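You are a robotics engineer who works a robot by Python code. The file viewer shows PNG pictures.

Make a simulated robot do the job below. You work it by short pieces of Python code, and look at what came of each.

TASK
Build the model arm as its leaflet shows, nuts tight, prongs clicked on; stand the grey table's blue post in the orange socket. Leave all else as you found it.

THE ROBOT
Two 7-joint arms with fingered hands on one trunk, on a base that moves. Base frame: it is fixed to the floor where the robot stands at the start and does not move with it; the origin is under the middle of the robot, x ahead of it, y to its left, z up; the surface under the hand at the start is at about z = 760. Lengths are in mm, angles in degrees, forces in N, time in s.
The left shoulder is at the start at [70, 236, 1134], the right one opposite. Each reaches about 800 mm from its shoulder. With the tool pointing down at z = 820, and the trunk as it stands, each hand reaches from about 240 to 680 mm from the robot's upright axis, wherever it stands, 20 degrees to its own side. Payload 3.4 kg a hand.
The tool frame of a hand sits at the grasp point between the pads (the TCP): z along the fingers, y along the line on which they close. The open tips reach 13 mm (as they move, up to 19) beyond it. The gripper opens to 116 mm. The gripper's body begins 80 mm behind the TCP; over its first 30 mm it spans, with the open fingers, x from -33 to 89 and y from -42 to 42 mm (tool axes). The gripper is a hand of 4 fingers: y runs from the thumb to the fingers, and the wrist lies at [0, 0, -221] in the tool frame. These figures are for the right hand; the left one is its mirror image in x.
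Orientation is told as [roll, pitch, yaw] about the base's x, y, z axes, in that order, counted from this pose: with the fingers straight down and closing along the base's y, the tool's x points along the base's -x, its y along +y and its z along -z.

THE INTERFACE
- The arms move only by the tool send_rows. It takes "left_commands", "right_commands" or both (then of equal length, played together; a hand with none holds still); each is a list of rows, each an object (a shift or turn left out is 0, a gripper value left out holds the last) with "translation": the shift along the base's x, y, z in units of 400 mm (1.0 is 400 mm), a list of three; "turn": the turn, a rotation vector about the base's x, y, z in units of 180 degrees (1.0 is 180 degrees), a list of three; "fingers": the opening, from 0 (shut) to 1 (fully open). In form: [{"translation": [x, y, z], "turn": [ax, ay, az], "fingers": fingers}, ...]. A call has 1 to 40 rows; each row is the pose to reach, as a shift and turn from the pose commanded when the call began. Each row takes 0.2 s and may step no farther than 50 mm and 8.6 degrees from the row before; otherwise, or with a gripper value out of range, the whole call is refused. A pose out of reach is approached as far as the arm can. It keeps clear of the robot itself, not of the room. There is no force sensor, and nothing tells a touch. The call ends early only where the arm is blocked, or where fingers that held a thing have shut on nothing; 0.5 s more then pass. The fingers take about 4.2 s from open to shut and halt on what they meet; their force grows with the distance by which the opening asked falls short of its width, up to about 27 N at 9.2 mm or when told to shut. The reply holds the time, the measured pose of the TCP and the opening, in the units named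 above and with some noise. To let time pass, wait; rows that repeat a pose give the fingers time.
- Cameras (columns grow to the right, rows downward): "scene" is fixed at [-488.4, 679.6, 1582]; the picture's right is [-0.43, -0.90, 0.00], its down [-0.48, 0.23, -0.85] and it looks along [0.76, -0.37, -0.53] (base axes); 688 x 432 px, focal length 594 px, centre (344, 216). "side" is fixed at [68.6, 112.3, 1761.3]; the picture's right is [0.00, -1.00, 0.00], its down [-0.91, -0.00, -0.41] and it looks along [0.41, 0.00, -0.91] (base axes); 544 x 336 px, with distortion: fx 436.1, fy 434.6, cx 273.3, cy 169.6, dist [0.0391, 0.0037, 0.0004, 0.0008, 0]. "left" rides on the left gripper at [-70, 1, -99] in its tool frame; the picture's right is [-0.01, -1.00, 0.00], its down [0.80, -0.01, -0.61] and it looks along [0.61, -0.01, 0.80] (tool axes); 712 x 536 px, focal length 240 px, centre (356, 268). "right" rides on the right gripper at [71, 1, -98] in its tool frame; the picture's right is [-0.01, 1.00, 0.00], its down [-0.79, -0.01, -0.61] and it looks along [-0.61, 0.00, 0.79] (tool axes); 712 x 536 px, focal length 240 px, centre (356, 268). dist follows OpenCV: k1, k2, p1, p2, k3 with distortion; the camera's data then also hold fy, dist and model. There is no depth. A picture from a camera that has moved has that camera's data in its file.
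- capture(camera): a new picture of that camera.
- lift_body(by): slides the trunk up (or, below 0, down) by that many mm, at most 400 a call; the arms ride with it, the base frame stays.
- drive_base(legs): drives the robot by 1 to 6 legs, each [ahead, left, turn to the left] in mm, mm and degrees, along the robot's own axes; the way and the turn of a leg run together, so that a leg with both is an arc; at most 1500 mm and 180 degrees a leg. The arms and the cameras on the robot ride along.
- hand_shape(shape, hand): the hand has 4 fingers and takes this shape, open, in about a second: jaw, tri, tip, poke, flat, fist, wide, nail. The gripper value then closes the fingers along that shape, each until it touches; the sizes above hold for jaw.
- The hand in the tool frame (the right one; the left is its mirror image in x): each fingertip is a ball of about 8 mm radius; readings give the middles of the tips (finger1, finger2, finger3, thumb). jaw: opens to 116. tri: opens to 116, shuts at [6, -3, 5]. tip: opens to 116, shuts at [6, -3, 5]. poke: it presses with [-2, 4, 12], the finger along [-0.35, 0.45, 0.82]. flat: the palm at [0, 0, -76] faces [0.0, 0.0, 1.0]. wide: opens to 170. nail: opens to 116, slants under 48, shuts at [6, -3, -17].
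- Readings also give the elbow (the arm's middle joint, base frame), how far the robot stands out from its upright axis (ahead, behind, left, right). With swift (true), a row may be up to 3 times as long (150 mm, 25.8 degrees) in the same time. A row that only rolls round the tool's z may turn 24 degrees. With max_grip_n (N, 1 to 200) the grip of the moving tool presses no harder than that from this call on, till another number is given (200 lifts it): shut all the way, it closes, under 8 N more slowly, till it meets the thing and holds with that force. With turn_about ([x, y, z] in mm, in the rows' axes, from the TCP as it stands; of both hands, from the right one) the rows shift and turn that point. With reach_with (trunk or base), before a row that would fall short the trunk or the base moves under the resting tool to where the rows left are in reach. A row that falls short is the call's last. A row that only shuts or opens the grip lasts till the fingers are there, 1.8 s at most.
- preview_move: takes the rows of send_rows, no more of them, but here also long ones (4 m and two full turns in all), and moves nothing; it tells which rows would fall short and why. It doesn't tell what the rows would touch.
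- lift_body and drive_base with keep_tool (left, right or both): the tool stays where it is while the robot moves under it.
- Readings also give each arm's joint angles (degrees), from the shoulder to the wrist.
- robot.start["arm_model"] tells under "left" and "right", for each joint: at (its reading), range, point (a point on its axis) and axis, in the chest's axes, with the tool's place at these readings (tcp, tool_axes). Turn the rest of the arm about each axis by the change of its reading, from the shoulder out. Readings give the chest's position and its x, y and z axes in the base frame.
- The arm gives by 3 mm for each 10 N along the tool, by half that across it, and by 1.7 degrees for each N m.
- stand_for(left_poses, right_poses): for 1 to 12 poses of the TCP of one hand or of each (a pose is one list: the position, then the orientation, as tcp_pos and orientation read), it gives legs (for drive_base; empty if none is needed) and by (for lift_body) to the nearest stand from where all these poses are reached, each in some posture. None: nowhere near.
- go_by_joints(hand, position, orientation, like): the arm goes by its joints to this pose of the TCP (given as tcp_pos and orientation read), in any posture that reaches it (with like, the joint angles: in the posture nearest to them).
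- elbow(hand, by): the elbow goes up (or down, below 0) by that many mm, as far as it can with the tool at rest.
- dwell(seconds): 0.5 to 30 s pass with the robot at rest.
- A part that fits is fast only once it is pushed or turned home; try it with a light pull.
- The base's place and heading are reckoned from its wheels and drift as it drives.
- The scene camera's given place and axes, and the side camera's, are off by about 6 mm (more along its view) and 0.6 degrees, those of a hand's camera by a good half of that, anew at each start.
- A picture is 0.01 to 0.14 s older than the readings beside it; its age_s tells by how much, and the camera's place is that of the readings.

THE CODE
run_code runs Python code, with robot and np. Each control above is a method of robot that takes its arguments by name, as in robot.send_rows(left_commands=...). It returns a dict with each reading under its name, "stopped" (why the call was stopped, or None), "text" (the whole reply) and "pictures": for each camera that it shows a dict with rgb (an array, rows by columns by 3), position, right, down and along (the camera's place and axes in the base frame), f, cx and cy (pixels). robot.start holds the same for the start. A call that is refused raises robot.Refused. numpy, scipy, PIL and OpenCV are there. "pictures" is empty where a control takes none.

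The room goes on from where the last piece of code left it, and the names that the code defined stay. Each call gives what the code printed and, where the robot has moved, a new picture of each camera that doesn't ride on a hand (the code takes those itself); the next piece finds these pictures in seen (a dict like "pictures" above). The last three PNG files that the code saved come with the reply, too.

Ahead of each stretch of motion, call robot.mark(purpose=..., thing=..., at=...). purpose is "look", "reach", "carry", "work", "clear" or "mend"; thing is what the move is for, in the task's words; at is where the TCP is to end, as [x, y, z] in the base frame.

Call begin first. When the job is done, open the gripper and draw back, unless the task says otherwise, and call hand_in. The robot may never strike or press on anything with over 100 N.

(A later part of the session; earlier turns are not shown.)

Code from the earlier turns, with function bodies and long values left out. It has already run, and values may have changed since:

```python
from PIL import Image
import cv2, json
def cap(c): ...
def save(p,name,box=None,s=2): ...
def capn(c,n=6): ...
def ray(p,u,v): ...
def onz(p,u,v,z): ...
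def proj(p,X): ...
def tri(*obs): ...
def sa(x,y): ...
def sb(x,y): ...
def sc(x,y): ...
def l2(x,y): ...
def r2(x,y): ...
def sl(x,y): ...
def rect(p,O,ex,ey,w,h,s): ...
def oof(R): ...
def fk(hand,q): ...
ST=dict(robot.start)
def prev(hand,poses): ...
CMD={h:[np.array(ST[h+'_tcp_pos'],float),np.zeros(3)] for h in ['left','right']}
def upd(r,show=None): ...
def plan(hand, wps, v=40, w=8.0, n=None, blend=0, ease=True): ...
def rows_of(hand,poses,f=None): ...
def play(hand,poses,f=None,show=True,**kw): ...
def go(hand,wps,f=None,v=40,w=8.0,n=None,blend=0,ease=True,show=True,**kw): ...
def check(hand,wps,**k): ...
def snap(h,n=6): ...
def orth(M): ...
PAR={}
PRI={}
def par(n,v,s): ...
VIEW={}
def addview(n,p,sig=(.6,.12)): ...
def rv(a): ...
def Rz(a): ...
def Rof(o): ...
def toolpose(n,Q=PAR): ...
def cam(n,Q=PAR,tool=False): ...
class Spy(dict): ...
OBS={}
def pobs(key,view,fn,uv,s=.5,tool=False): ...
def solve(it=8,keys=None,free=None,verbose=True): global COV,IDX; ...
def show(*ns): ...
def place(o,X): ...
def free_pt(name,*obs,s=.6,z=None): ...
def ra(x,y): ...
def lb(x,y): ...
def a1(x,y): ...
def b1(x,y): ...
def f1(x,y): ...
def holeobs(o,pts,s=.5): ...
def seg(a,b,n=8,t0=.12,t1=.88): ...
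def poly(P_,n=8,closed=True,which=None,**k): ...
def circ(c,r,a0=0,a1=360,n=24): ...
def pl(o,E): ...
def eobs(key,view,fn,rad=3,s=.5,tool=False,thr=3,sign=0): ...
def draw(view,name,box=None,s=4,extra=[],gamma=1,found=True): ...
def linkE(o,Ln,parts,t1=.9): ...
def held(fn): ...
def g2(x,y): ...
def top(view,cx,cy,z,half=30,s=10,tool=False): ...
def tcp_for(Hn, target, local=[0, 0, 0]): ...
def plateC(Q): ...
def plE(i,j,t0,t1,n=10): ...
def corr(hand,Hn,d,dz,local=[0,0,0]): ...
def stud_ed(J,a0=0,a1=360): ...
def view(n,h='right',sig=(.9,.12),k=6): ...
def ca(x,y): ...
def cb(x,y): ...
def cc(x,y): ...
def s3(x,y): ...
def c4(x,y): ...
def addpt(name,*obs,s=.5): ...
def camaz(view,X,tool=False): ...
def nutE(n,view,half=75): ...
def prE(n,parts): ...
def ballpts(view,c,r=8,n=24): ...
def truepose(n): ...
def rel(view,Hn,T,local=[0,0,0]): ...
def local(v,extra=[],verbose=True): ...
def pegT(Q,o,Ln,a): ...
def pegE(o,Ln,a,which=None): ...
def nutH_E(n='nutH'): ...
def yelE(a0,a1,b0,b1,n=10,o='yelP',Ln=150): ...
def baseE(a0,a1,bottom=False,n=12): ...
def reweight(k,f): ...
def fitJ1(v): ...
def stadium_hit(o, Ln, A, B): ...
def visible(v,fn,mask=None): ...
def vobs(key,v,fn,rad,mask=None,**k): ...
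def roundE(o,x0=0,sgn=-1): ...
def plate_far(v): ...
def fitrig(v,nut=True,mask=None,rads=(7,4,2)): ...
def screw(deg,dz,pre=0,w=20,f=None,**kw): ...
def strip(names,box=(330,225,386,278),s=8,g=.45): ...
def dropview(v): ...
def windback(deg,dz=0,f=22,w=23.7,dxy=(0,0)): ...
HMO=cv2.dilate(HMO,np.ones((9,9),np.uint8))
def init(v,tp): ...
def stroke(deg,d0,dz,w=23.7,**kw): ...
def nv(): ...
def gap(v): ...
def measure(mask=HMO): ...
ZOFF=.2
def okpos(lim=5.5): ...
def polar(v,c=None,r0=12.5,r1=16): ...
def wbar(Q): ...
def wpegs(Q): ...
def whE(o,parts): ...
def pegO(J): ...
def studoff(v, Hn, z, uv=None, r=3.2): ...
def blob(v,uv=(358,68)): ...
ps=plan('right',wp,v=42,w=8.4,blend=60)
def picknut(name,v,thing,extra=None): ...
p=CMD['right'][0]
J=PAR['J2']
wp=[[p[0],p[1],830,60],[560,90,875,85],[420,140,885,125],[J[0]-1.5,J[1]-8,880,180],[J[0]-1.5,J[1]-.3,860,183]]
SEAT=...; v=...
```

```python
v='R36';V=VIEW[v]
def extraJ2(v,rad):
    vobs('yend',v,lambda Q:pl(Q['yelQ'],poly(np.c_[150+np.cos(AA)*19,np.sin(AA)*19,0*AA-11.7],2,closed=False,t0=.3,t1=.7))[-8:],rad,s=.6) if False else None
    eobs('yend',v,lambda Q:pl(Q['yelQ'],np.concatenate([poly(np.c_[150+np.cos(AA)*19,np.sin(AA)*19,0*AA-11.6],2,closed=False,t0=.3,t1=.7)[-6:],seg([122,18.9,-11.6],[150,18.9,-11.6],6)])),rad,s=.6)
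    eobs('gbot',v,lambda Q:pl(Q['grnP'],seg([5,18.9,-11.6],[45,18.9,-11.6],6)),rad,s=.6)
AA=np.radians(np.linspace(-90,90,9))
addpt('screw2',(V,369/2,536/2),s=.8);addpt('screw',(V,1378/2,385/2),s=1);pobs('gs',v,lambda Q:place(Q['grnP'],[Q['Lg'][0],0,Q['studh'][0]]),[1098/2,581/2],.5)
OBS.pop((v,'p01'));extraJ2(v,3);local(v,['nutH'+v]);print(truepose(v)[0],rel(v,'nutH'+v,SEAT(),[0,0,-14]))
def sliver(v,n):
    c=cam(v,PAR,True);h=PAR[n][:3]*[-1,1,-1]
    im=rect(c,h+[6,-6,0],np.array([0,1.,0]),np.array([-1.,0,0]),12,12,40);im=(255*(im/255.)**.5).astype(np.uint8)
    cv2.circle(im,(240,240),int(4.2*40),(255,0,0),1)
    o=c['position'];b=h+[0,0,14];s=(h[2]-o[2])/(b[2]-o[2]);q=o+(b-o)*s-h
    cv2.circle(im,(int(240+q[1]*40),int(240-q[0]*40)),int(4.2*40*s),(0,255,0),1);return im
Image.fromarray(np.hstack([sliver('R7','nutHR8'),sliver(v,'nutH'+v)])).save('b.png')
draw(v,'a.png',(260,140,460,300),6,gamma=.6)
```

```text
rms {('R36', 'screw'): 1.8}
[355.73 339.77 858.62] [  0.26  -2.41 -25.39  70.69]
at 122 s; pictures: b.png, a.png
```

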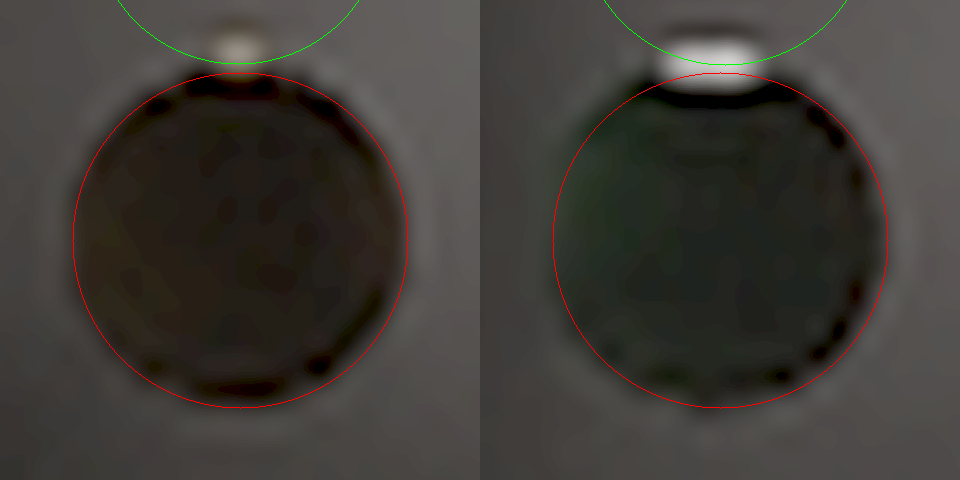

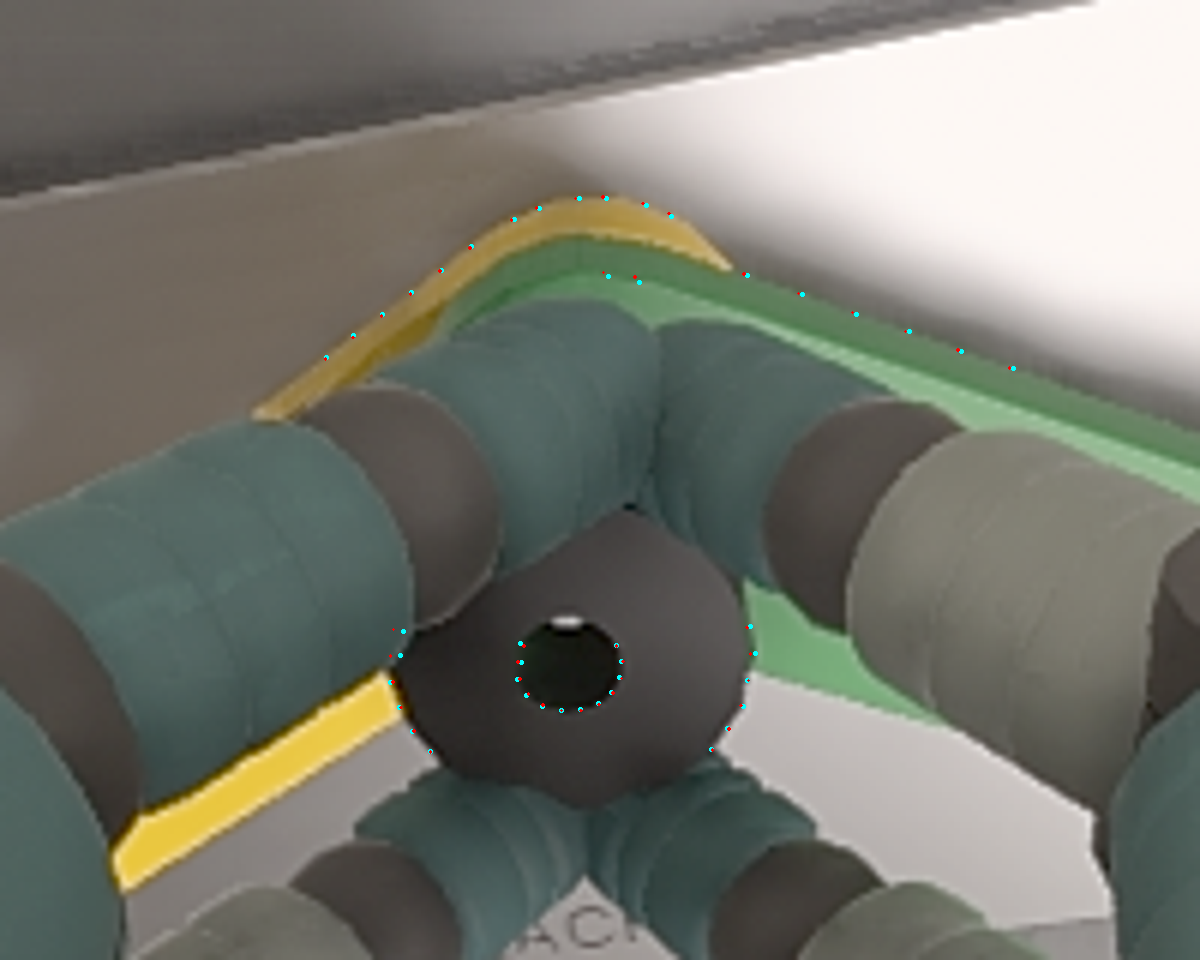

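```python
LOC=[.35,-.65,-14]
d=rel('R36','nutHR36',SEAT(),LOC);PAR['nutH'][:]=PAR['nutHR36']
t=np.r_[CMD['right'][0]+d[:3]+[0,0,11.3],CMD['right'][1]]
play('right',np.array([t+[-d[0]*.4,-d[1]*.4,10,0,0,0],t+[0,0,5,0,0,0],t+[0,0,1.5,0,0,0],t+[0,0,.3,0,0,0],t]))
def fitJ2(v,mask=None,rads=(4,3,2),z=None):
    par('nutH'+v,PAR['nutH'],[.7,1.5,2,.001])
    if z is not None: init(v,z)
    PRI['v_'+v][1][3:]=[.2,.2,.3]
    for rad in rads:
        extraJ2(v,rad)
        vobs('p32',v,plE(3,2,.55,.97,8),rad,mask,s=1);vobs('p13',v,plE(1,3,.03,.97,30),rad,mask,s=1)
        vobs('g',v,yelE(.03,.97,.03,.8,18,'grnP',130),min(rad,2.5),mask)
        eobs('nH',v,nutH_E('nutH'+v),min(rad,3),tool=True,thr=1.5)
        local(v,['nutH'+v],verbose=rad==rads[-1])
    print(v,'tcp',truepose(v)[0],'cmd',VIEW[v]['cmd'],'nutH',PAR['nutH'+v],'to seat',rel(v,'nutH'+v,SEAT(),LOC)[:3])
v=nv();fitJ2(v);draw(v,'a.png',None,2,gamma=.7)
```

```text
t 123.0 right pos [354.5, 334.3, 845.2] ori [-0.1, 0.0, -177.1] err [-0.58 -1.23 -0.7 ] w 0.1
   tips [[19.6, 7.1, 5.0], [-19.2, 5.5, 2.8], [-19.2, -6.9, 2.8], [20.9, -0.6, 2.5]] q [63.4, 18.1, -95.3, 92.5, 63.5, -78.1, -159.9] elb [447.3, 49.4, 1141.4] chest [26.6, 119.3, 1264.6]
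rms {('R37', 'gbot'): 1.3}
R37 tcp [356.85 335.62 846.05] cmd [355.08 335.53 845.9    0.     0.   183.  ] nutH [-0.19 -1.5  -0.53  0.  ] to seat [ -0.68   1.05 -13.02]
at 123 s; pictures: scene, side, a.png
```

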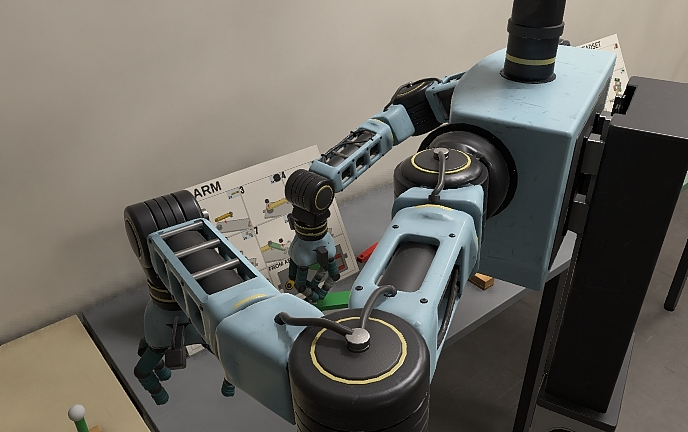

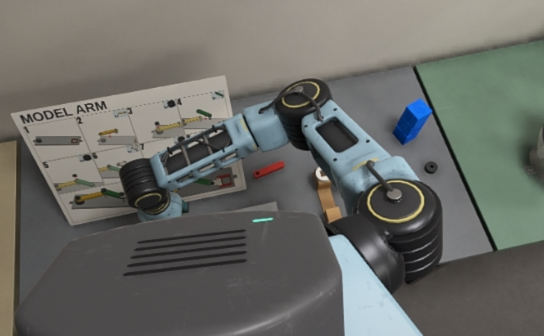

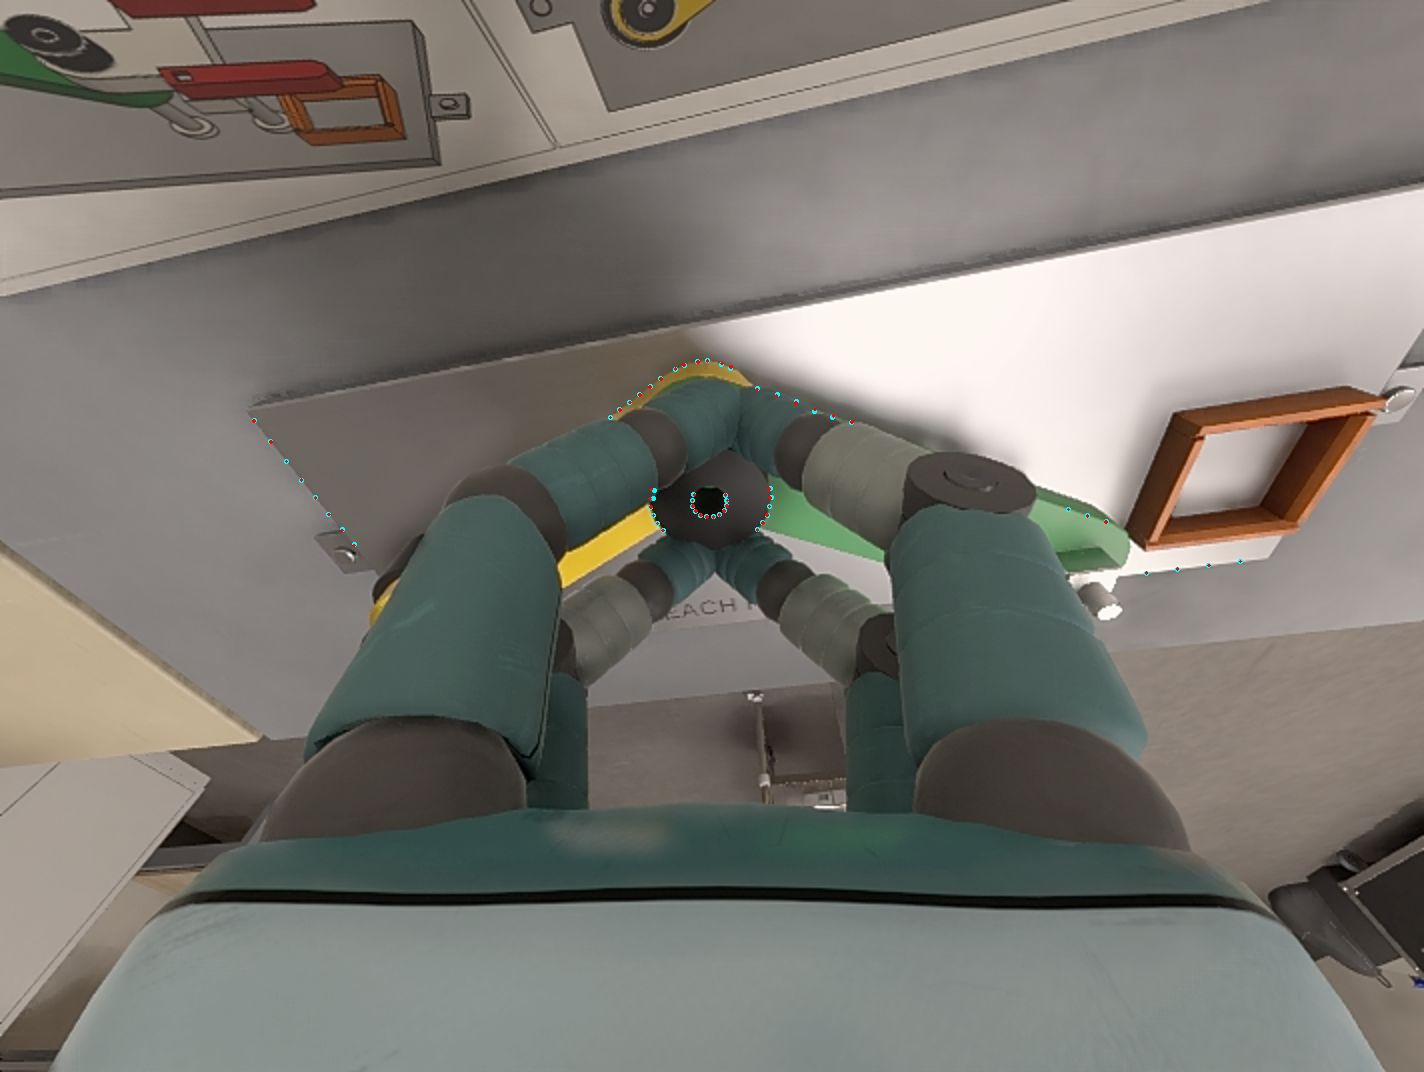

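```python
d=rel(v,'nutH'+v,SEAT(),LOC)
t=np.r_[CMD['right'][0]+[d[0],d[1],0],CMD['right'][1]]
play('right',np.array([t+[0,0,z,0,0,0] for z in(-.7,-2,-3.2,-4.5,-6,-7.3,-8,-8.2)]))
v=nv()
def extraJ2(v,rad):
    eobs('yend',v,lambda Q:pl(Q['yelQ'],np.concatenate([poly(np.c_[150+np.cos(AA)*19,np.sin(AA)*19,0*AA-11.6],2,closed=False,t0=.3,t1=.7)[-5:-1],seg([122,18.9,-11.6],[150,18.9,-11.6],6)[-1:]])),rad,s=.6)
    vobs('pn',v,lambda Q:plE(2,0,.65,.97,8)(Q),rad,s=.7)
fitJ2(v);draw(v,'a.png',None,2,gamma=.7);strip(['R8','R37',v],(335,230,381,273),11,.35).save('b.png')
```

```text
t 124.6 right pos [354.1, 334.3, 840.9] ori [-0.2, 0.0, -177.0] err [-0.3  -2.28  3.2 ] w 0.1
   tips [[18.9, 9.4, 5.3], [-19.2, 5.5, 2.8], [-19.2, -6.9, 2.8], [20.9, -0.6, 2.5]] q [62.9, 17.7, -95.5, 91.6, 63.1, -77.6, -160.2] elb [445.7, 53.7, 1141.8] chest [25.9, 117.6, 1264.5]
rms {}
R38 tcp [356.19 336.89 841.04] cmd [354.4  336.58 837.7    0.     0.   183.  ] nutH [-0.35 -0.86  0.36  0.  ] to seat [-0.22  0.43 -8.9 ]
at 125 s; pictures: scene, side, a.png, b.png
```

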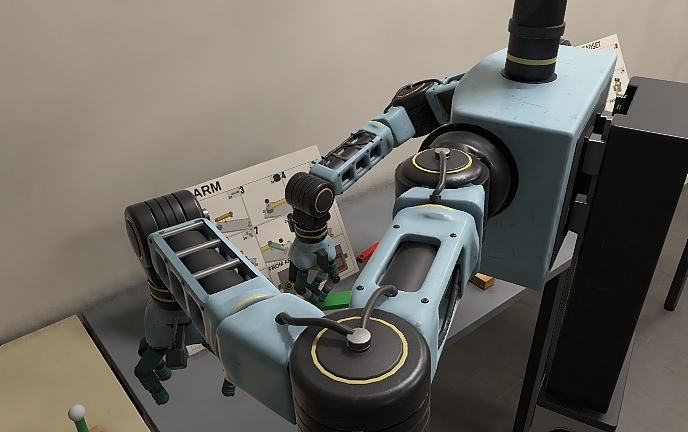

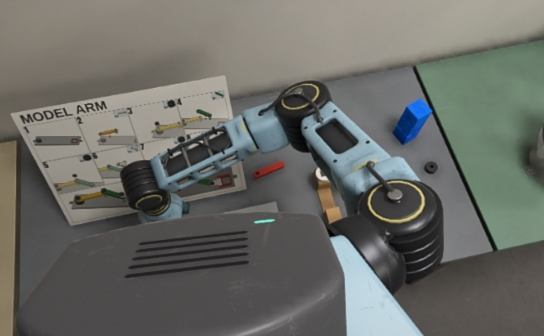

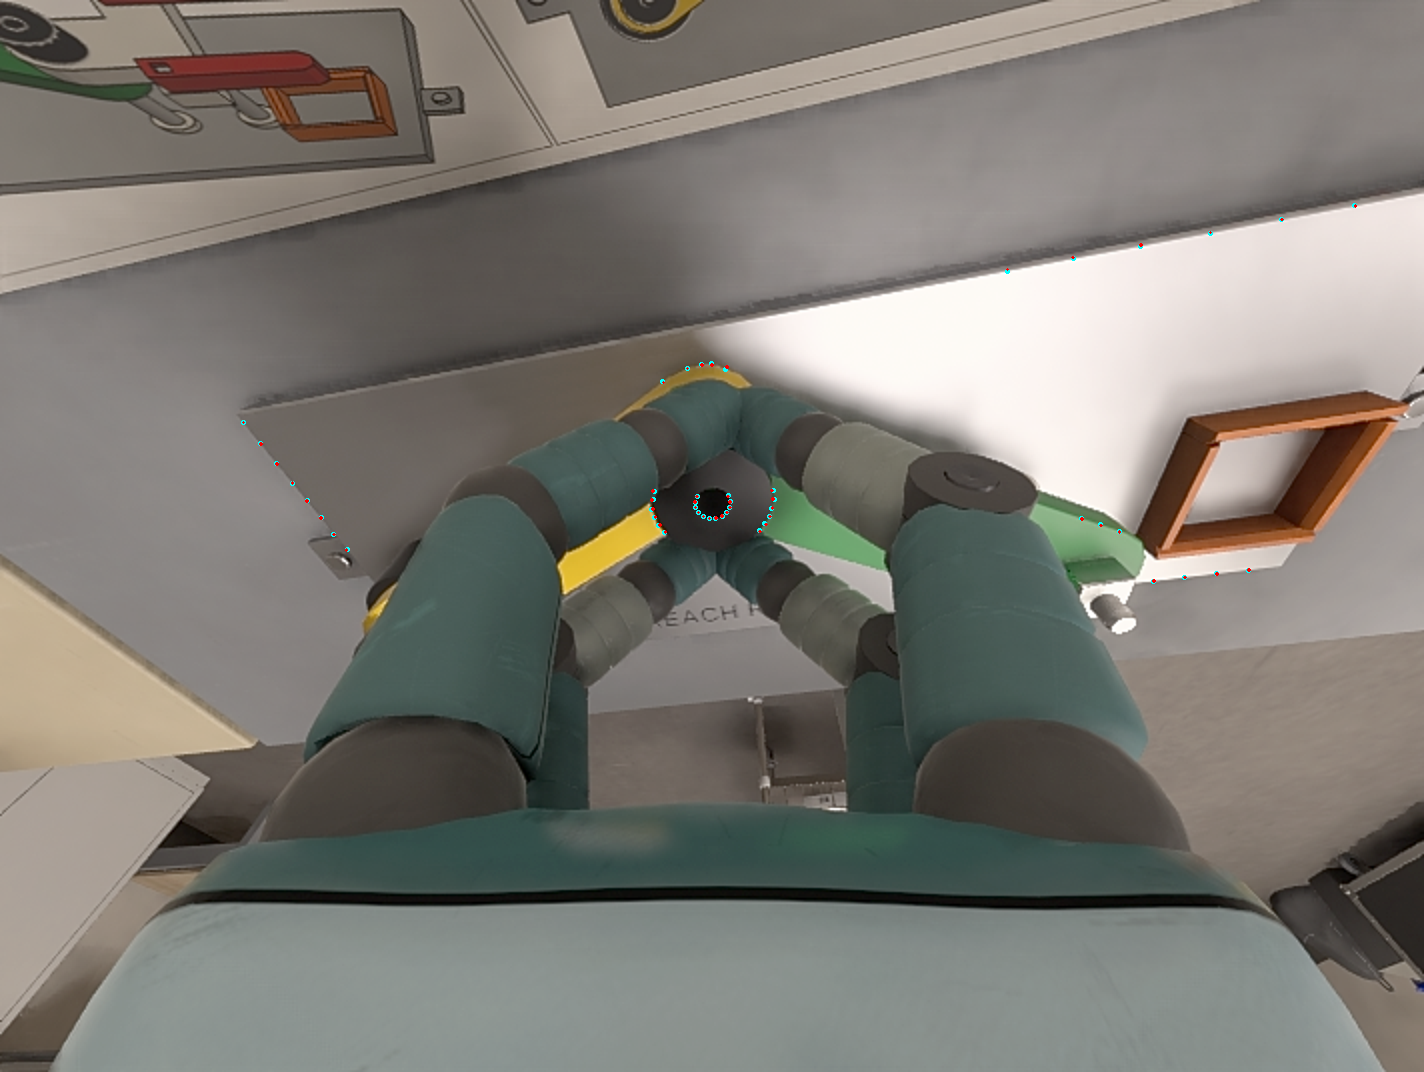

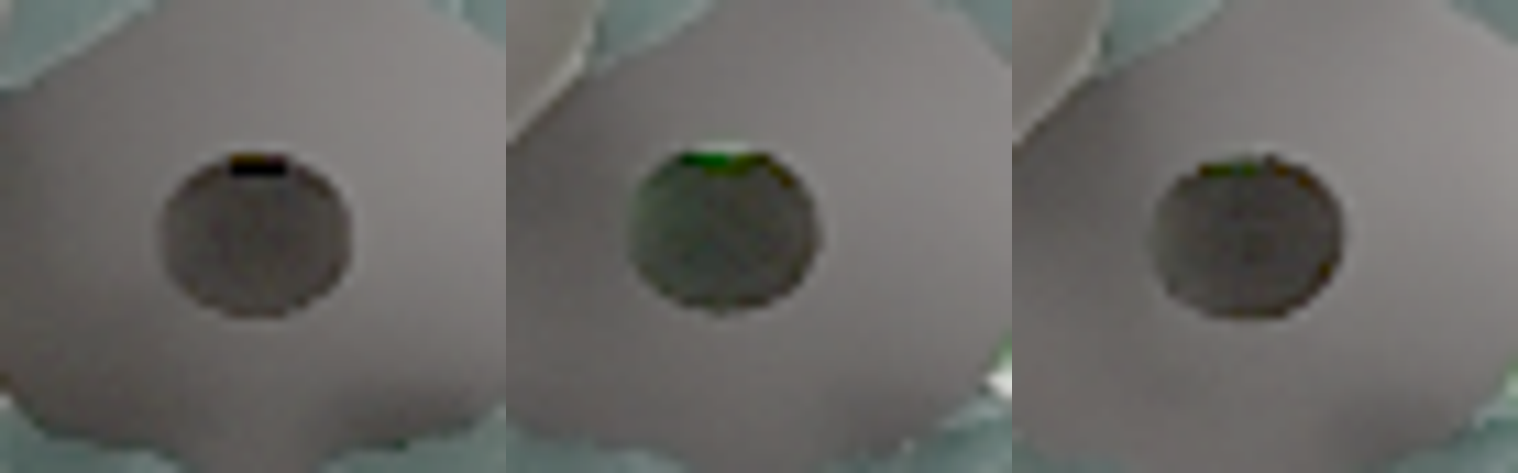

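```python
V=view('R38b',k=20);par('nutHR38b',PAR['nutHR38'],1)
Image.fromarray(np.hstack([sliver('R37','nutHR37'),sliver('R38b','nutHR38')])).save('b.png')
def tiltfit(v,n):
    par('nt',np.r_[PAR[n][:3],0,0,0],[1,1,1,.001,6,6])
    fn=held(lambda Q:pl(Q['nt'],np.concatenate([circ([0,0,0],14.3,50,105,10),circ([0,0,0],14.3,-95,-50,8),circ([0,0,0],Q['nuthr'][0],-140,140,24)])))
    for rad in(2,1.2): eobs('nt',v,fn,rad,tool=True,thr=1.5,s=.25);solve(keys=[(v,'nt')],free=['nt'],verbose=False)
    show('nt');del OBS[(v,'nt')]
tiltfit('R8','nutHR8');tiltfit('R37','nutHR37');tiltfit('R38b','nutHR38')
strip(['R37','R38b'],(300,180,416,300),7,.5).save('a.png')
L11=view('L11','left');draw('L11','c.png',(230,290,330,400),9,gamma=.6)
```

```text
nt [-1.05  0.07  1.17  0.    0.32  1.77] +- [0.17 0.03 0.26 0.   0.48 0.94]
nt [-1.13 -1.53  0.78  0.    0.   -0.59] +- [0.18 0.03 0.27 0.   0.53 1.04]
nt [-1.5  -0.78  1.92  0.   -3.47 -0.17] +- [0.17 0.03 0.25 0.   0.51 0.98]
at 125 s; pictures: b.png, a.png, c.png
```

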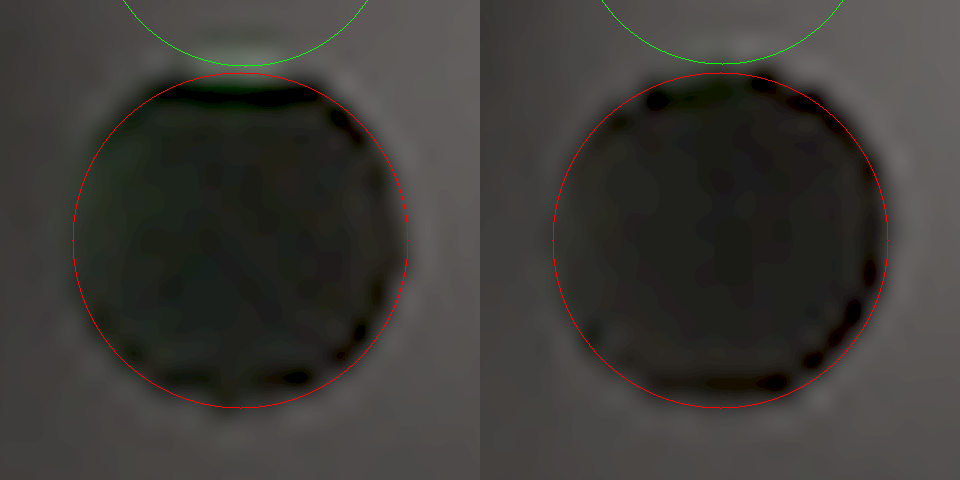

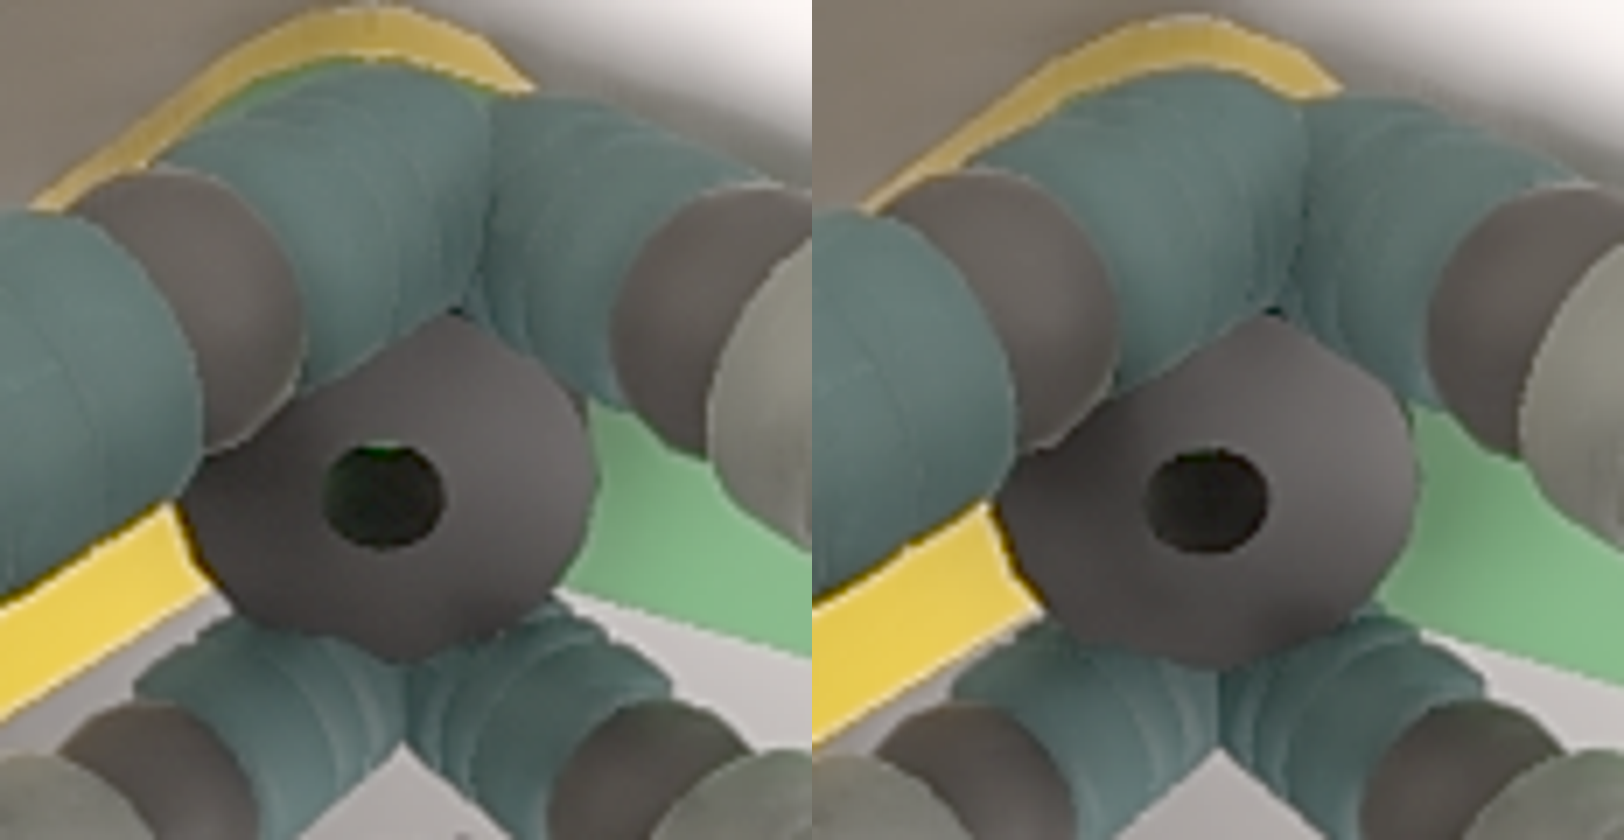

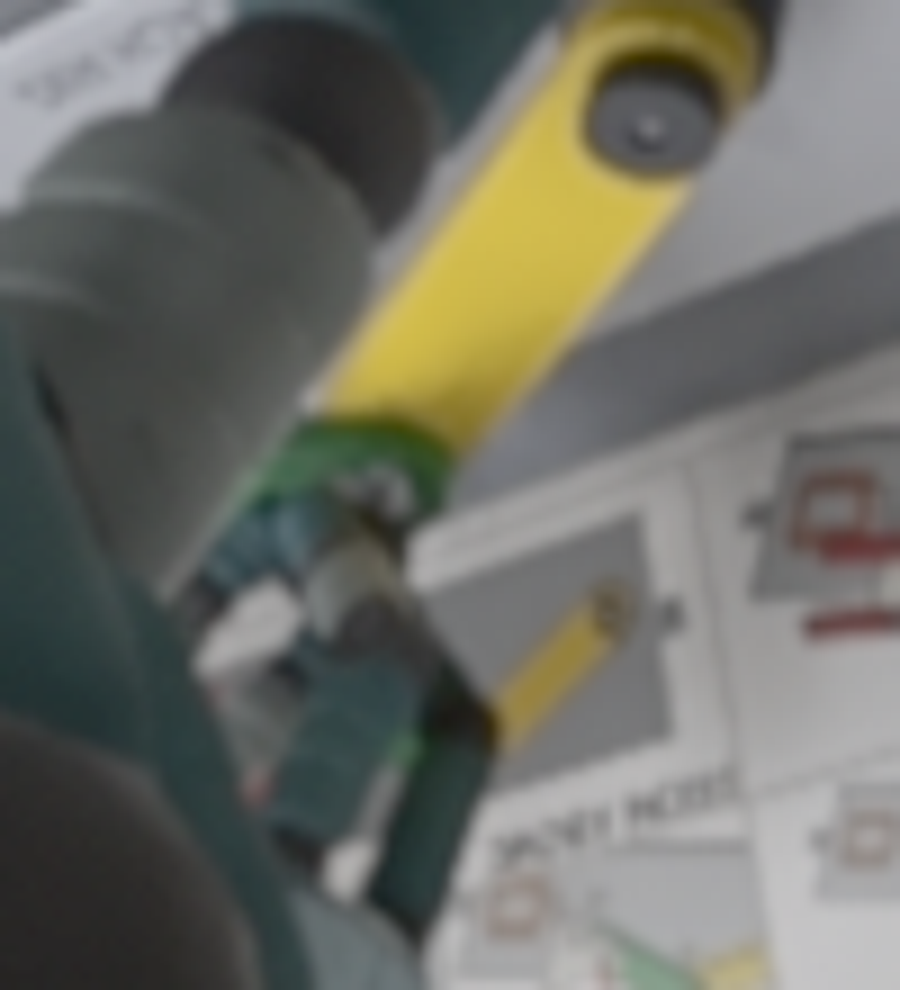

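```python
a=np.r_[CMD['right'][0],CMD['right'][1]]
play('right',np.array([a+[0,.1,2.4,0,0,0],a+[-.1,.5,2.6,0,0,0],a+[-.2,.8,2.3,0,0,0],a+[-.2,.8,1.5,0,0,0],a+[-.2,.8,.6,0,0,0],a+[-.2,.8,.3,0,0,0]]))
LOC=[0,0,-14]
v=nv();fitJ2(v);tiltfit(v,'nutH'+v);strip(['R8','R38',v],(335,230,381,273),11,.35).save('b.png')
```

```text
t 126.3 right pos [354.6, 335.1, 838.8] ori [-0.1, 0.0, -177.0] err [ 0.4  -2.28  0.8 ] w 0.1
   tips [[18.9, 9.4, 5.3], [-18.2, 5.9, 4.6], [-19.8, -5.4, 3.6], [20.9, -0.6, 2.5]] q [62.7, 17.4, -95.7, 91.1, 63.0, -77.4, -160.2] elb [441.3, 53.8, 1139.4] chest [24.3, 119.4, 1265.0]
rms {}
R39 tcp [355.36 338.14 838.98] cmd [354.2  337.38 838.     0.     0.   183.  ] nutH [-0.1  -1.25 -0.86  0.  ] to seat [ 0.48 -0.54 -5.61]
nt [-1.19 -1.33  0.6   0.   -0.19 -0.39] +- [0.17 0.03 0.27 0.   0.53 1.02]
at 126 s; pictures: scene, side, b.png
```

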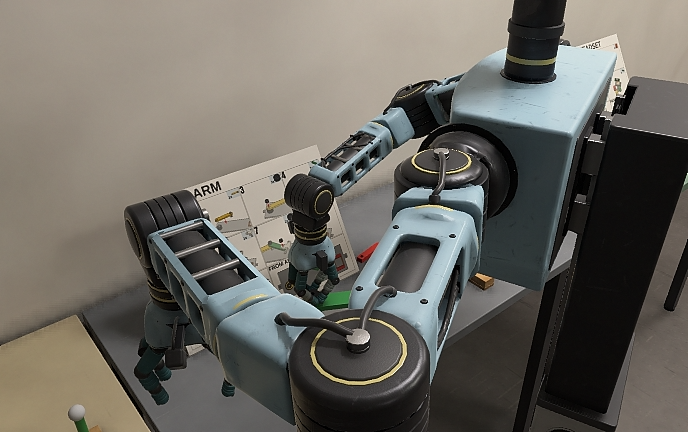

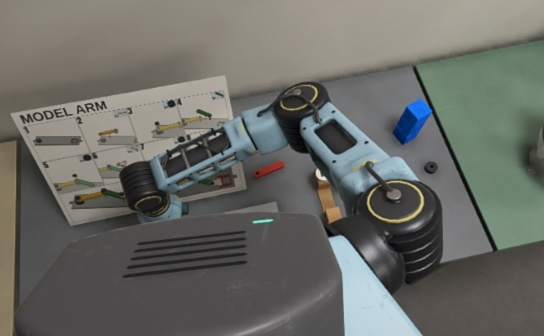

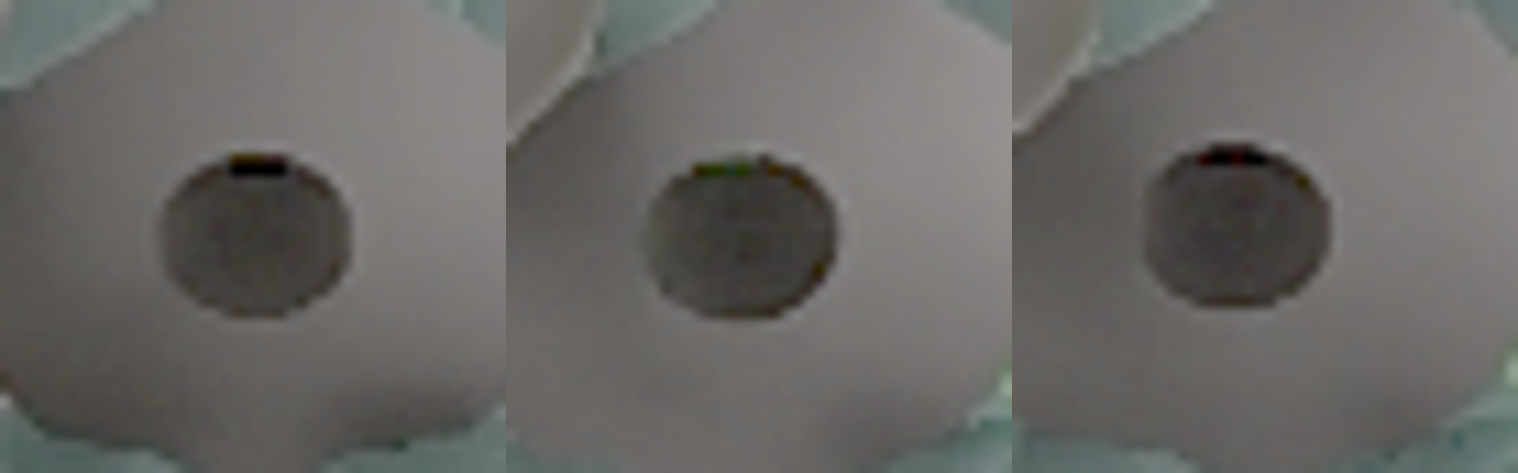

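```python
def turn(deg,dxyz,w=23.7,**kw):
    a=np.r_[CMD['right'][0],CMD['right'][1]];n=int(np.ceil(abs(deg)/w))
    return play('right',np.array([a+np.r_[dxyz,0,0,-deg]*(i+1)/n for i in range(n)]),**kw)
def back(deg,zend,xy=None,f=22):
    a=np.r_[CMD['right'][0],CMD['right'][1]];zs=SEAT()[2]-ZOFF
    zh=max(zs+19,a[2],zend);b=a.copy();b[2]=zh;b[5]+=7
    if xy is not None:b[:2]=xy
    n=int(np.ceil((deg-14)/23.7));ps=[a,b]+[b+np.r_[0,0,0,0,0,deg-14]*(i+1)/n for i in range(n)]
    e=ps[-1].copy();e[2]=zend;e[5]+=7;ps.append(e)
    return play('right',np.array(ps),f)
def gripz(g): return SEAT()[2]-ZOFF+max(14+g+1,16.7)
ZOFF=.4;BIAS=np.array([-.3,-1.5])
robot.mark(purpose='work',thing='second nut',at=[354,339,834])
r=turn(330,[0,1.1,-1.6],max_grip_n=11)
if not r['stopped'] and okpos():
    r=back(330,gripz(4.45))
    v=nv();PAR['nutH'][:3]=[0,0,-1];fitJ2(v,HMO);print('gap',gap(v));draw(v,'a.png',(200,100,660,330),3.5,gamma=.6)
```

```text
t 129.7 right pos [354.7, 336.4, 837.5] ori [0.2, 0.0, -147.0] err [ 0.5  -2.08  1.1 ] w 0.1
   tips [[18.9, 9.4, 5.3], [-18.2, 5.9, 4.6], [-19.4, -5.0, 4.5], [20.9, -0.6, 2.5]] q [16.4, -2.7, -40.1, 90.4, 8.8, -104.6, 133.4] elb [278.4, 42.3, 1011.5] chest [23.9, 118.9, 1264.1]
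t 134.2 right pos [354.2, 338.4, 836.6] ori [0.1, -0.1, -176.9] err [ 0.   -0.08 -0.96] w 23.1
   tips [[18.8, 19.0, 4.4], [-19.3, 18.8, 5.1], [-19.1, -19.2, 4.7], [18.9, -19.4, 4.6]] q [63.0, 17.0, -96.0, 90.6, 63.5, -77.2, -160.4] elb [444.2, 56.1, 1143.1] chest [25.2, 119.4, 1263.6]
rms {('R40', 'g'): 1.7}
R40 tcp [355.54 339.23 837.44] cmd [354.2  338.48 837.56   0.     0.   183.  ] nutH [-0.64 -0.41  0.36  0.  ] to seat [-0.23 -0.77 -5.29]
gap 4.8861104484426665
at 134 s; pictures: scene, side, a.png
```

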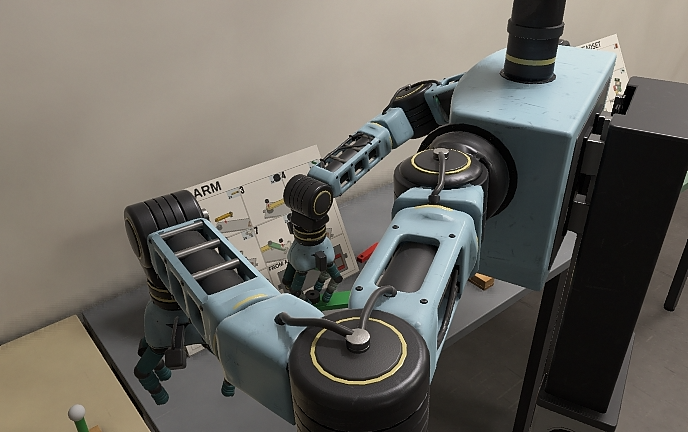

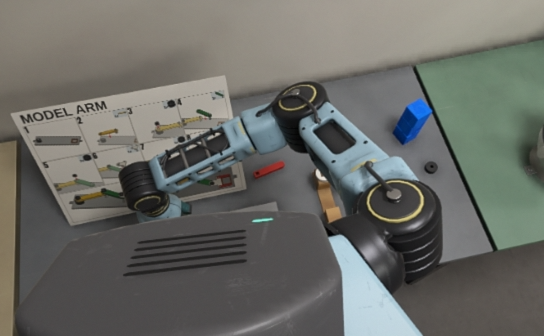

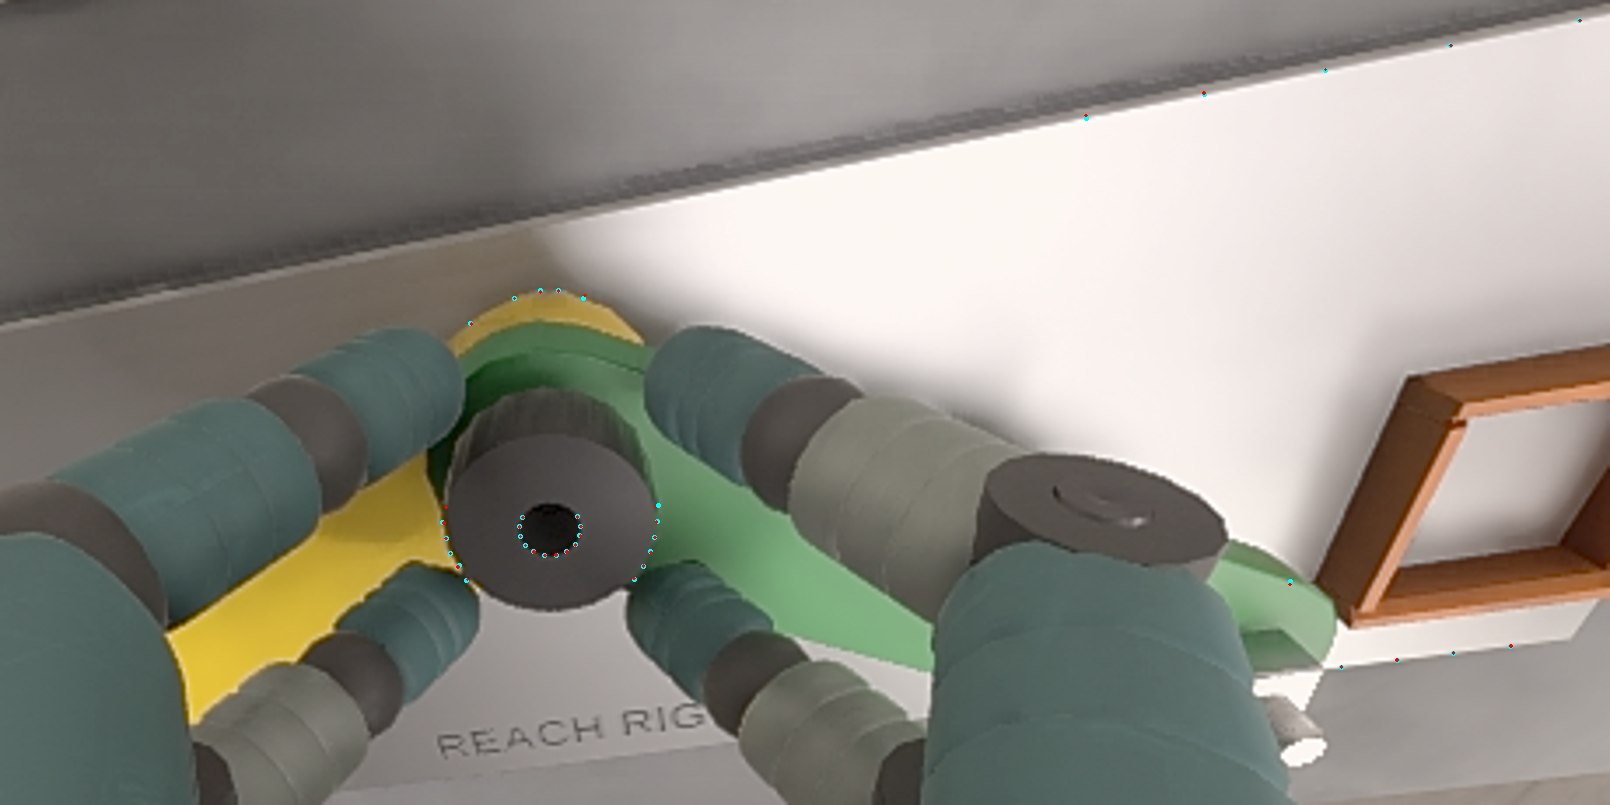

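```python
def grip_turn(deg,dz,F=11,dxy=(0,0)):
    a=np.r_[CMD['right'][0],CMD['right'][1]];n=int(np.ceil(abs(deg)/23.7))
    ps=[a]+[a+np.r_[dxy,dz,0,0,-deg]*(i+1)/n for i in range(n)]
    return play('right',np.array(ps),0,max_grip_n=F)
def lag(): return (ST['right_orientation'][2]-CMD['right'][1][2]+180)%360-180
g=4.6;vs=[v]
for i in range(3):
    r=grip_turn(330,-1.2,11,(.3,.2) if i==0 else (0,0));g-=1.13
    if r['stopped'] or not okpos() or abs(lag())>2: print('halt',lag());break
    r=back(330,gripz(g)+.3)
    if r['stopped'] or not okpos(): break
    v=nv();fitJ2(v,HMO);print('gap',gap(v));vs.append(v)
strip(vs,(335,230,381,273),8,.4).save('b.png')
```

```text
t 139.0 right pos [354.3, 336.9, 835.7] ori [0.1, -0.3, -147.2] err [-0.2  -1.78 -0.66] w 3.9
   tips [[19.2, 7.9, 2.1], [-19.1, 5.1, 3.4], [-19.5, -5.5, 4.5], [18.6, -7.5, 3.8]] q [17.1, -1.9, -41.1, 90.2, 10.2, -104.3, 134.4] elb [281.1, 44.5, 1008.8] chest [24.9, 119.6, 1263.9]
t 143.5 right pos [354.4, 335.7, 836.0] ori [0.3, 0.3, -177.1] err [-0.1  -2.98 -0.88] w 22.7
   tips [[19.4, 19.8, 4.3], [-19.4, 19.0, 5.1], [-18.9, -19.1, 4.7], [17.6, -18.3, 5.2]] q [63.8, 16.7, -97.2, 90.4, 63.9, -76.6, -159.8] elb [441.2, 56.2, 1142.8] chest [25.9, 119.2, 1264.7]
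rms {('R41', 'g'): 1.8}
R41 tcp [356.56 338.95 837.12] cmd [354.5  338.68 836.88   0.     0.   183.  ] nutH [-0.15 -0.45  0.37  0.  ] to seat [-0.83 -0.47 -4.98]
gap 3.689238902594104
t 148.3 right pos [354.7, 338.0, 833.3] ori [0.2, -0.3, -147.3] err [ 0.2  -0.68 -2.38] w 4.8
   tips [[18.9, 2.7, 2.1], [-19.0, 8.3, 2.9], [-18.4, -10.9, 2.9], [19.6, -5.0, 2.8]] q [17.5, -1.5, -41.5, 89.9, 10.8, -104.1, 135.0] elb [284.2, 40.2, 1010.0] chest [24.4, 121.0, 1264.1]
t 152.9 right pos [354.8, 336.1, 836.4] ori [0.3, 0.2, -176.9] err [ 0.3  -2.58  0.65] w 22.0
   tips [[19.6, 19.2, 5.2], [-19.3, 19.2, 5.4], [-19.4, -18.9, 3.8], [19.2, -19.6, 4.9]] q [64.1, 16.6, -97.5, 90.3, 64.2, -76.4, -159.9] elb [445.2, 56.1, 1140.0] chest [25.5, 119.8, 1266.2]
rms {}
R42 tcp [356.62 338.52 836.62] cmd [354.5  338.68 835.75   0.     0.   183.  ] nutH [-0.34 -0.42 -0.07  0.  ] to seat [-1.07 -0.04 -4.04]
gap 2.420838700346504
t 157.5 right pos [354.7, 337.6, 834.6] ori [0.1, -0.2, -147.2] err [ 0.2  -1.08  0.05] w 0.7
   tips [[18.9, 7.7, 4.0], [-19.2, 6.6, 3.8], [-19.2, -8.5, 3.6], [19.7, -5.4, 3.0]] q [18.0, -0.8, -42.4, 90.0, 11.9, -103.7, 135.8] elb [291.9, 41.5, 1012.2] chest [25.1, 119.6, 1265.9]
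t 162.0 right pos [353.8, 336.9, 834.5] ori [0.1, 0.1, -177.0] err [-0.7  -1.78 -0.61] w 23.0
   tips [[18.2, 18.7, 4.8], [-19.7, 19.9, 5.1], [-18.9, -18.8, 5.1], [18.3, -18.5, 4.2]] q [64.2, 16.5, -97.8, 89.9, 64.4, -75.9, -159.9] elb [443.7, 56.1, 1142.6] chest [24.5, 119.1, 1265.1]
rms {('R43', 'g'): 2.7}
R43 tcp [356.72 339.12 835.51] cmd [354.5  338.68 835.11   0.     0.   183.  ] nutH [-0.14 -0.07 -0.78  0.  ] to seat [-0.97 -0.29 -2.22]
gap 0.735237487542449
at 162 s; pictures: scene, side, b.png
```

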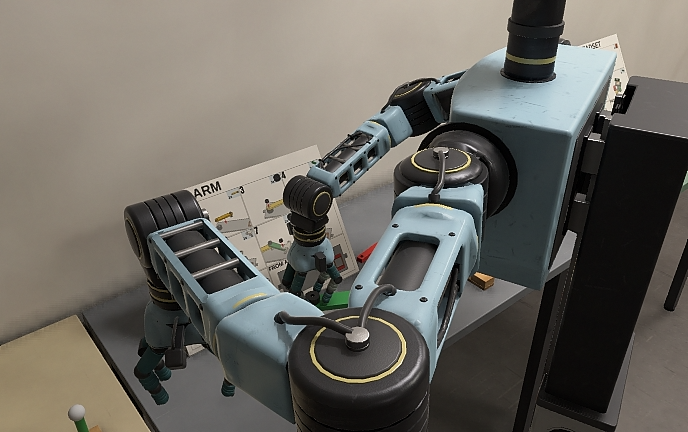

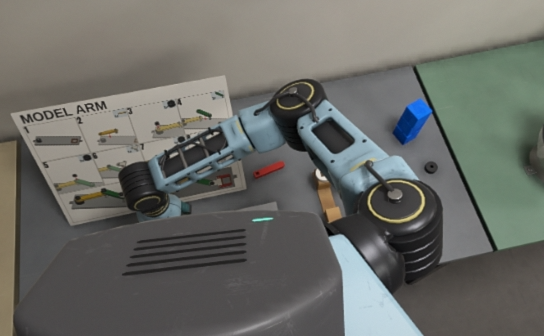

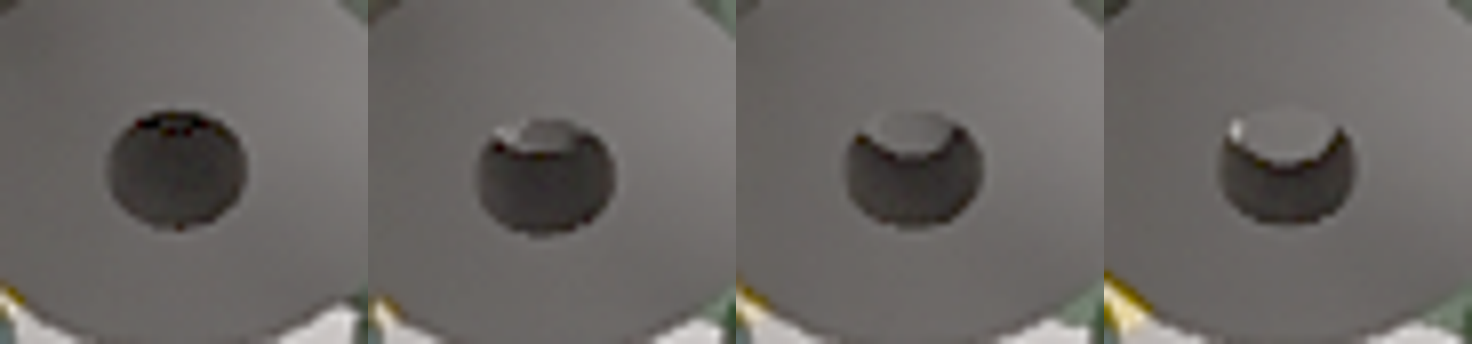

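```python
def tighten(first=188,F=15,maxj=163):
    r=grip_turn(first,-.5,F);tot=first;vs=[]
    while not r['stopped'] and okpos():
        print('turned',tot,'lag',lag())
        room=maxj-ST['right_joint angles'][6]
        if lag()>3:
            vs.append(nv());
            if room>6: r=turn(min(12,room),[0,0,0],w=8);print('lag',lag());vs.append(nv())
            break
        if room<8: break
        s=min(46,room);r=turn(s,[0,0,-.1]);tot+=s
    return vs
vs=tighten()
if vs: Image.fromarray(np.vstack([polar(k) for k in vs])).save('a.png');strip(vs,(310,205,406,295),8,.45).save('b.png')
```

```text
t 165.2 right pos [355.0, 337.3, 834.1] ori [-0.1, 0.2, -4.7] err [ 0.5  -1.38 -0.51] w 5.4
   tips [[18.8, 4.8, 1.8], [-18.2, 8.3, 2.8], [-19.3, -4.4, 2.9], [18.6, -7.6, 3.1]] q [40.0, 14.0, -69.7, 89.7, 42.1, -92.5, 14.8] elb [391.0, 30.6, 1064.2] chest [25.0, 120.6, 1263.9]
turned 188 lag 0.30000000000001137
t 166.2 right pos [355.2, 337.2, 833.7] ori [-0.3, 0.1, -49.9] err [ 0.7  -1.48 -0.81] w 2.9
   tips [[19.0, 3.2, 1.4], [-19.3, 6.5, 3.4], [-18.8, -3.3, 3.0], [18.7, -4.8, 2.3]] q [33.3, 11.1, -61.6, 89.7, 34.5, -96.5, 54.8] elb [362.9, 27.9, 1043.8] chest [24.6, 120.5, 1263.4]
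turned 234 lag 1.0999999999999943
t 167.1 right pos [355.0, 336.8, 833.6] ori [0.0, -0.3, -94.2] err [ 0.5  -1.88 -0.81] w 2.5
   tips [[19.6, 1.4, 1.7], [-19.3, 6.5, 3.4], [-18.8, -3.3, 3.0], [18.7, -4.8, 2.3]] q [26.6, 6.8, -53.5, 90.0, 25.5, -100.5, 93.0] elb [336.2, 33.4, 1025.8] chest [25.6, 120.1, 1263.0]
turned 280 lag 2.8000000000000114
t 168.0 right pos [353.7, 337.3, 832.4] ori [-0.2, -0.8, -138.9] err [-0.8  -1.38 -1.91] w 3.0
   tips [[18.8, -0.1, 1.1], [-19.3, 6.5, 3.4], [-19.9, -1.0, 0.9], [19.7, -6.9, 2.8]] q [19.8, 0.7, -44.2, 89.4, 15.2, -103.5, 129.5] elb [298.9, 39.7, 1013.5] chest [24.9, 119.3, 1264.0]
turned 326 lag 4.099999999999994
t 168.8 right pos [352.2, 335.9, 833.3] ori [-0.2, -0.4, -149.4] err [-2.3  -2.78 -1.01] w 2.5
   tips [[19.4, -0.9, 1.2], [-19.0, 7.9, 3.5], [-19.1, -0.5, 2.5], [19.7, -6.9, 2.8]] q [17.7, -1.0, -42.1, 89.9, 11.7, -103.6, 137.8] elb [286.3, 41.9, 1009.6] chest [24.1, 117.8, 1264.4]
lag 5.599999999999994
at 169 s; pictures: scene, side, a.png, b.png
```

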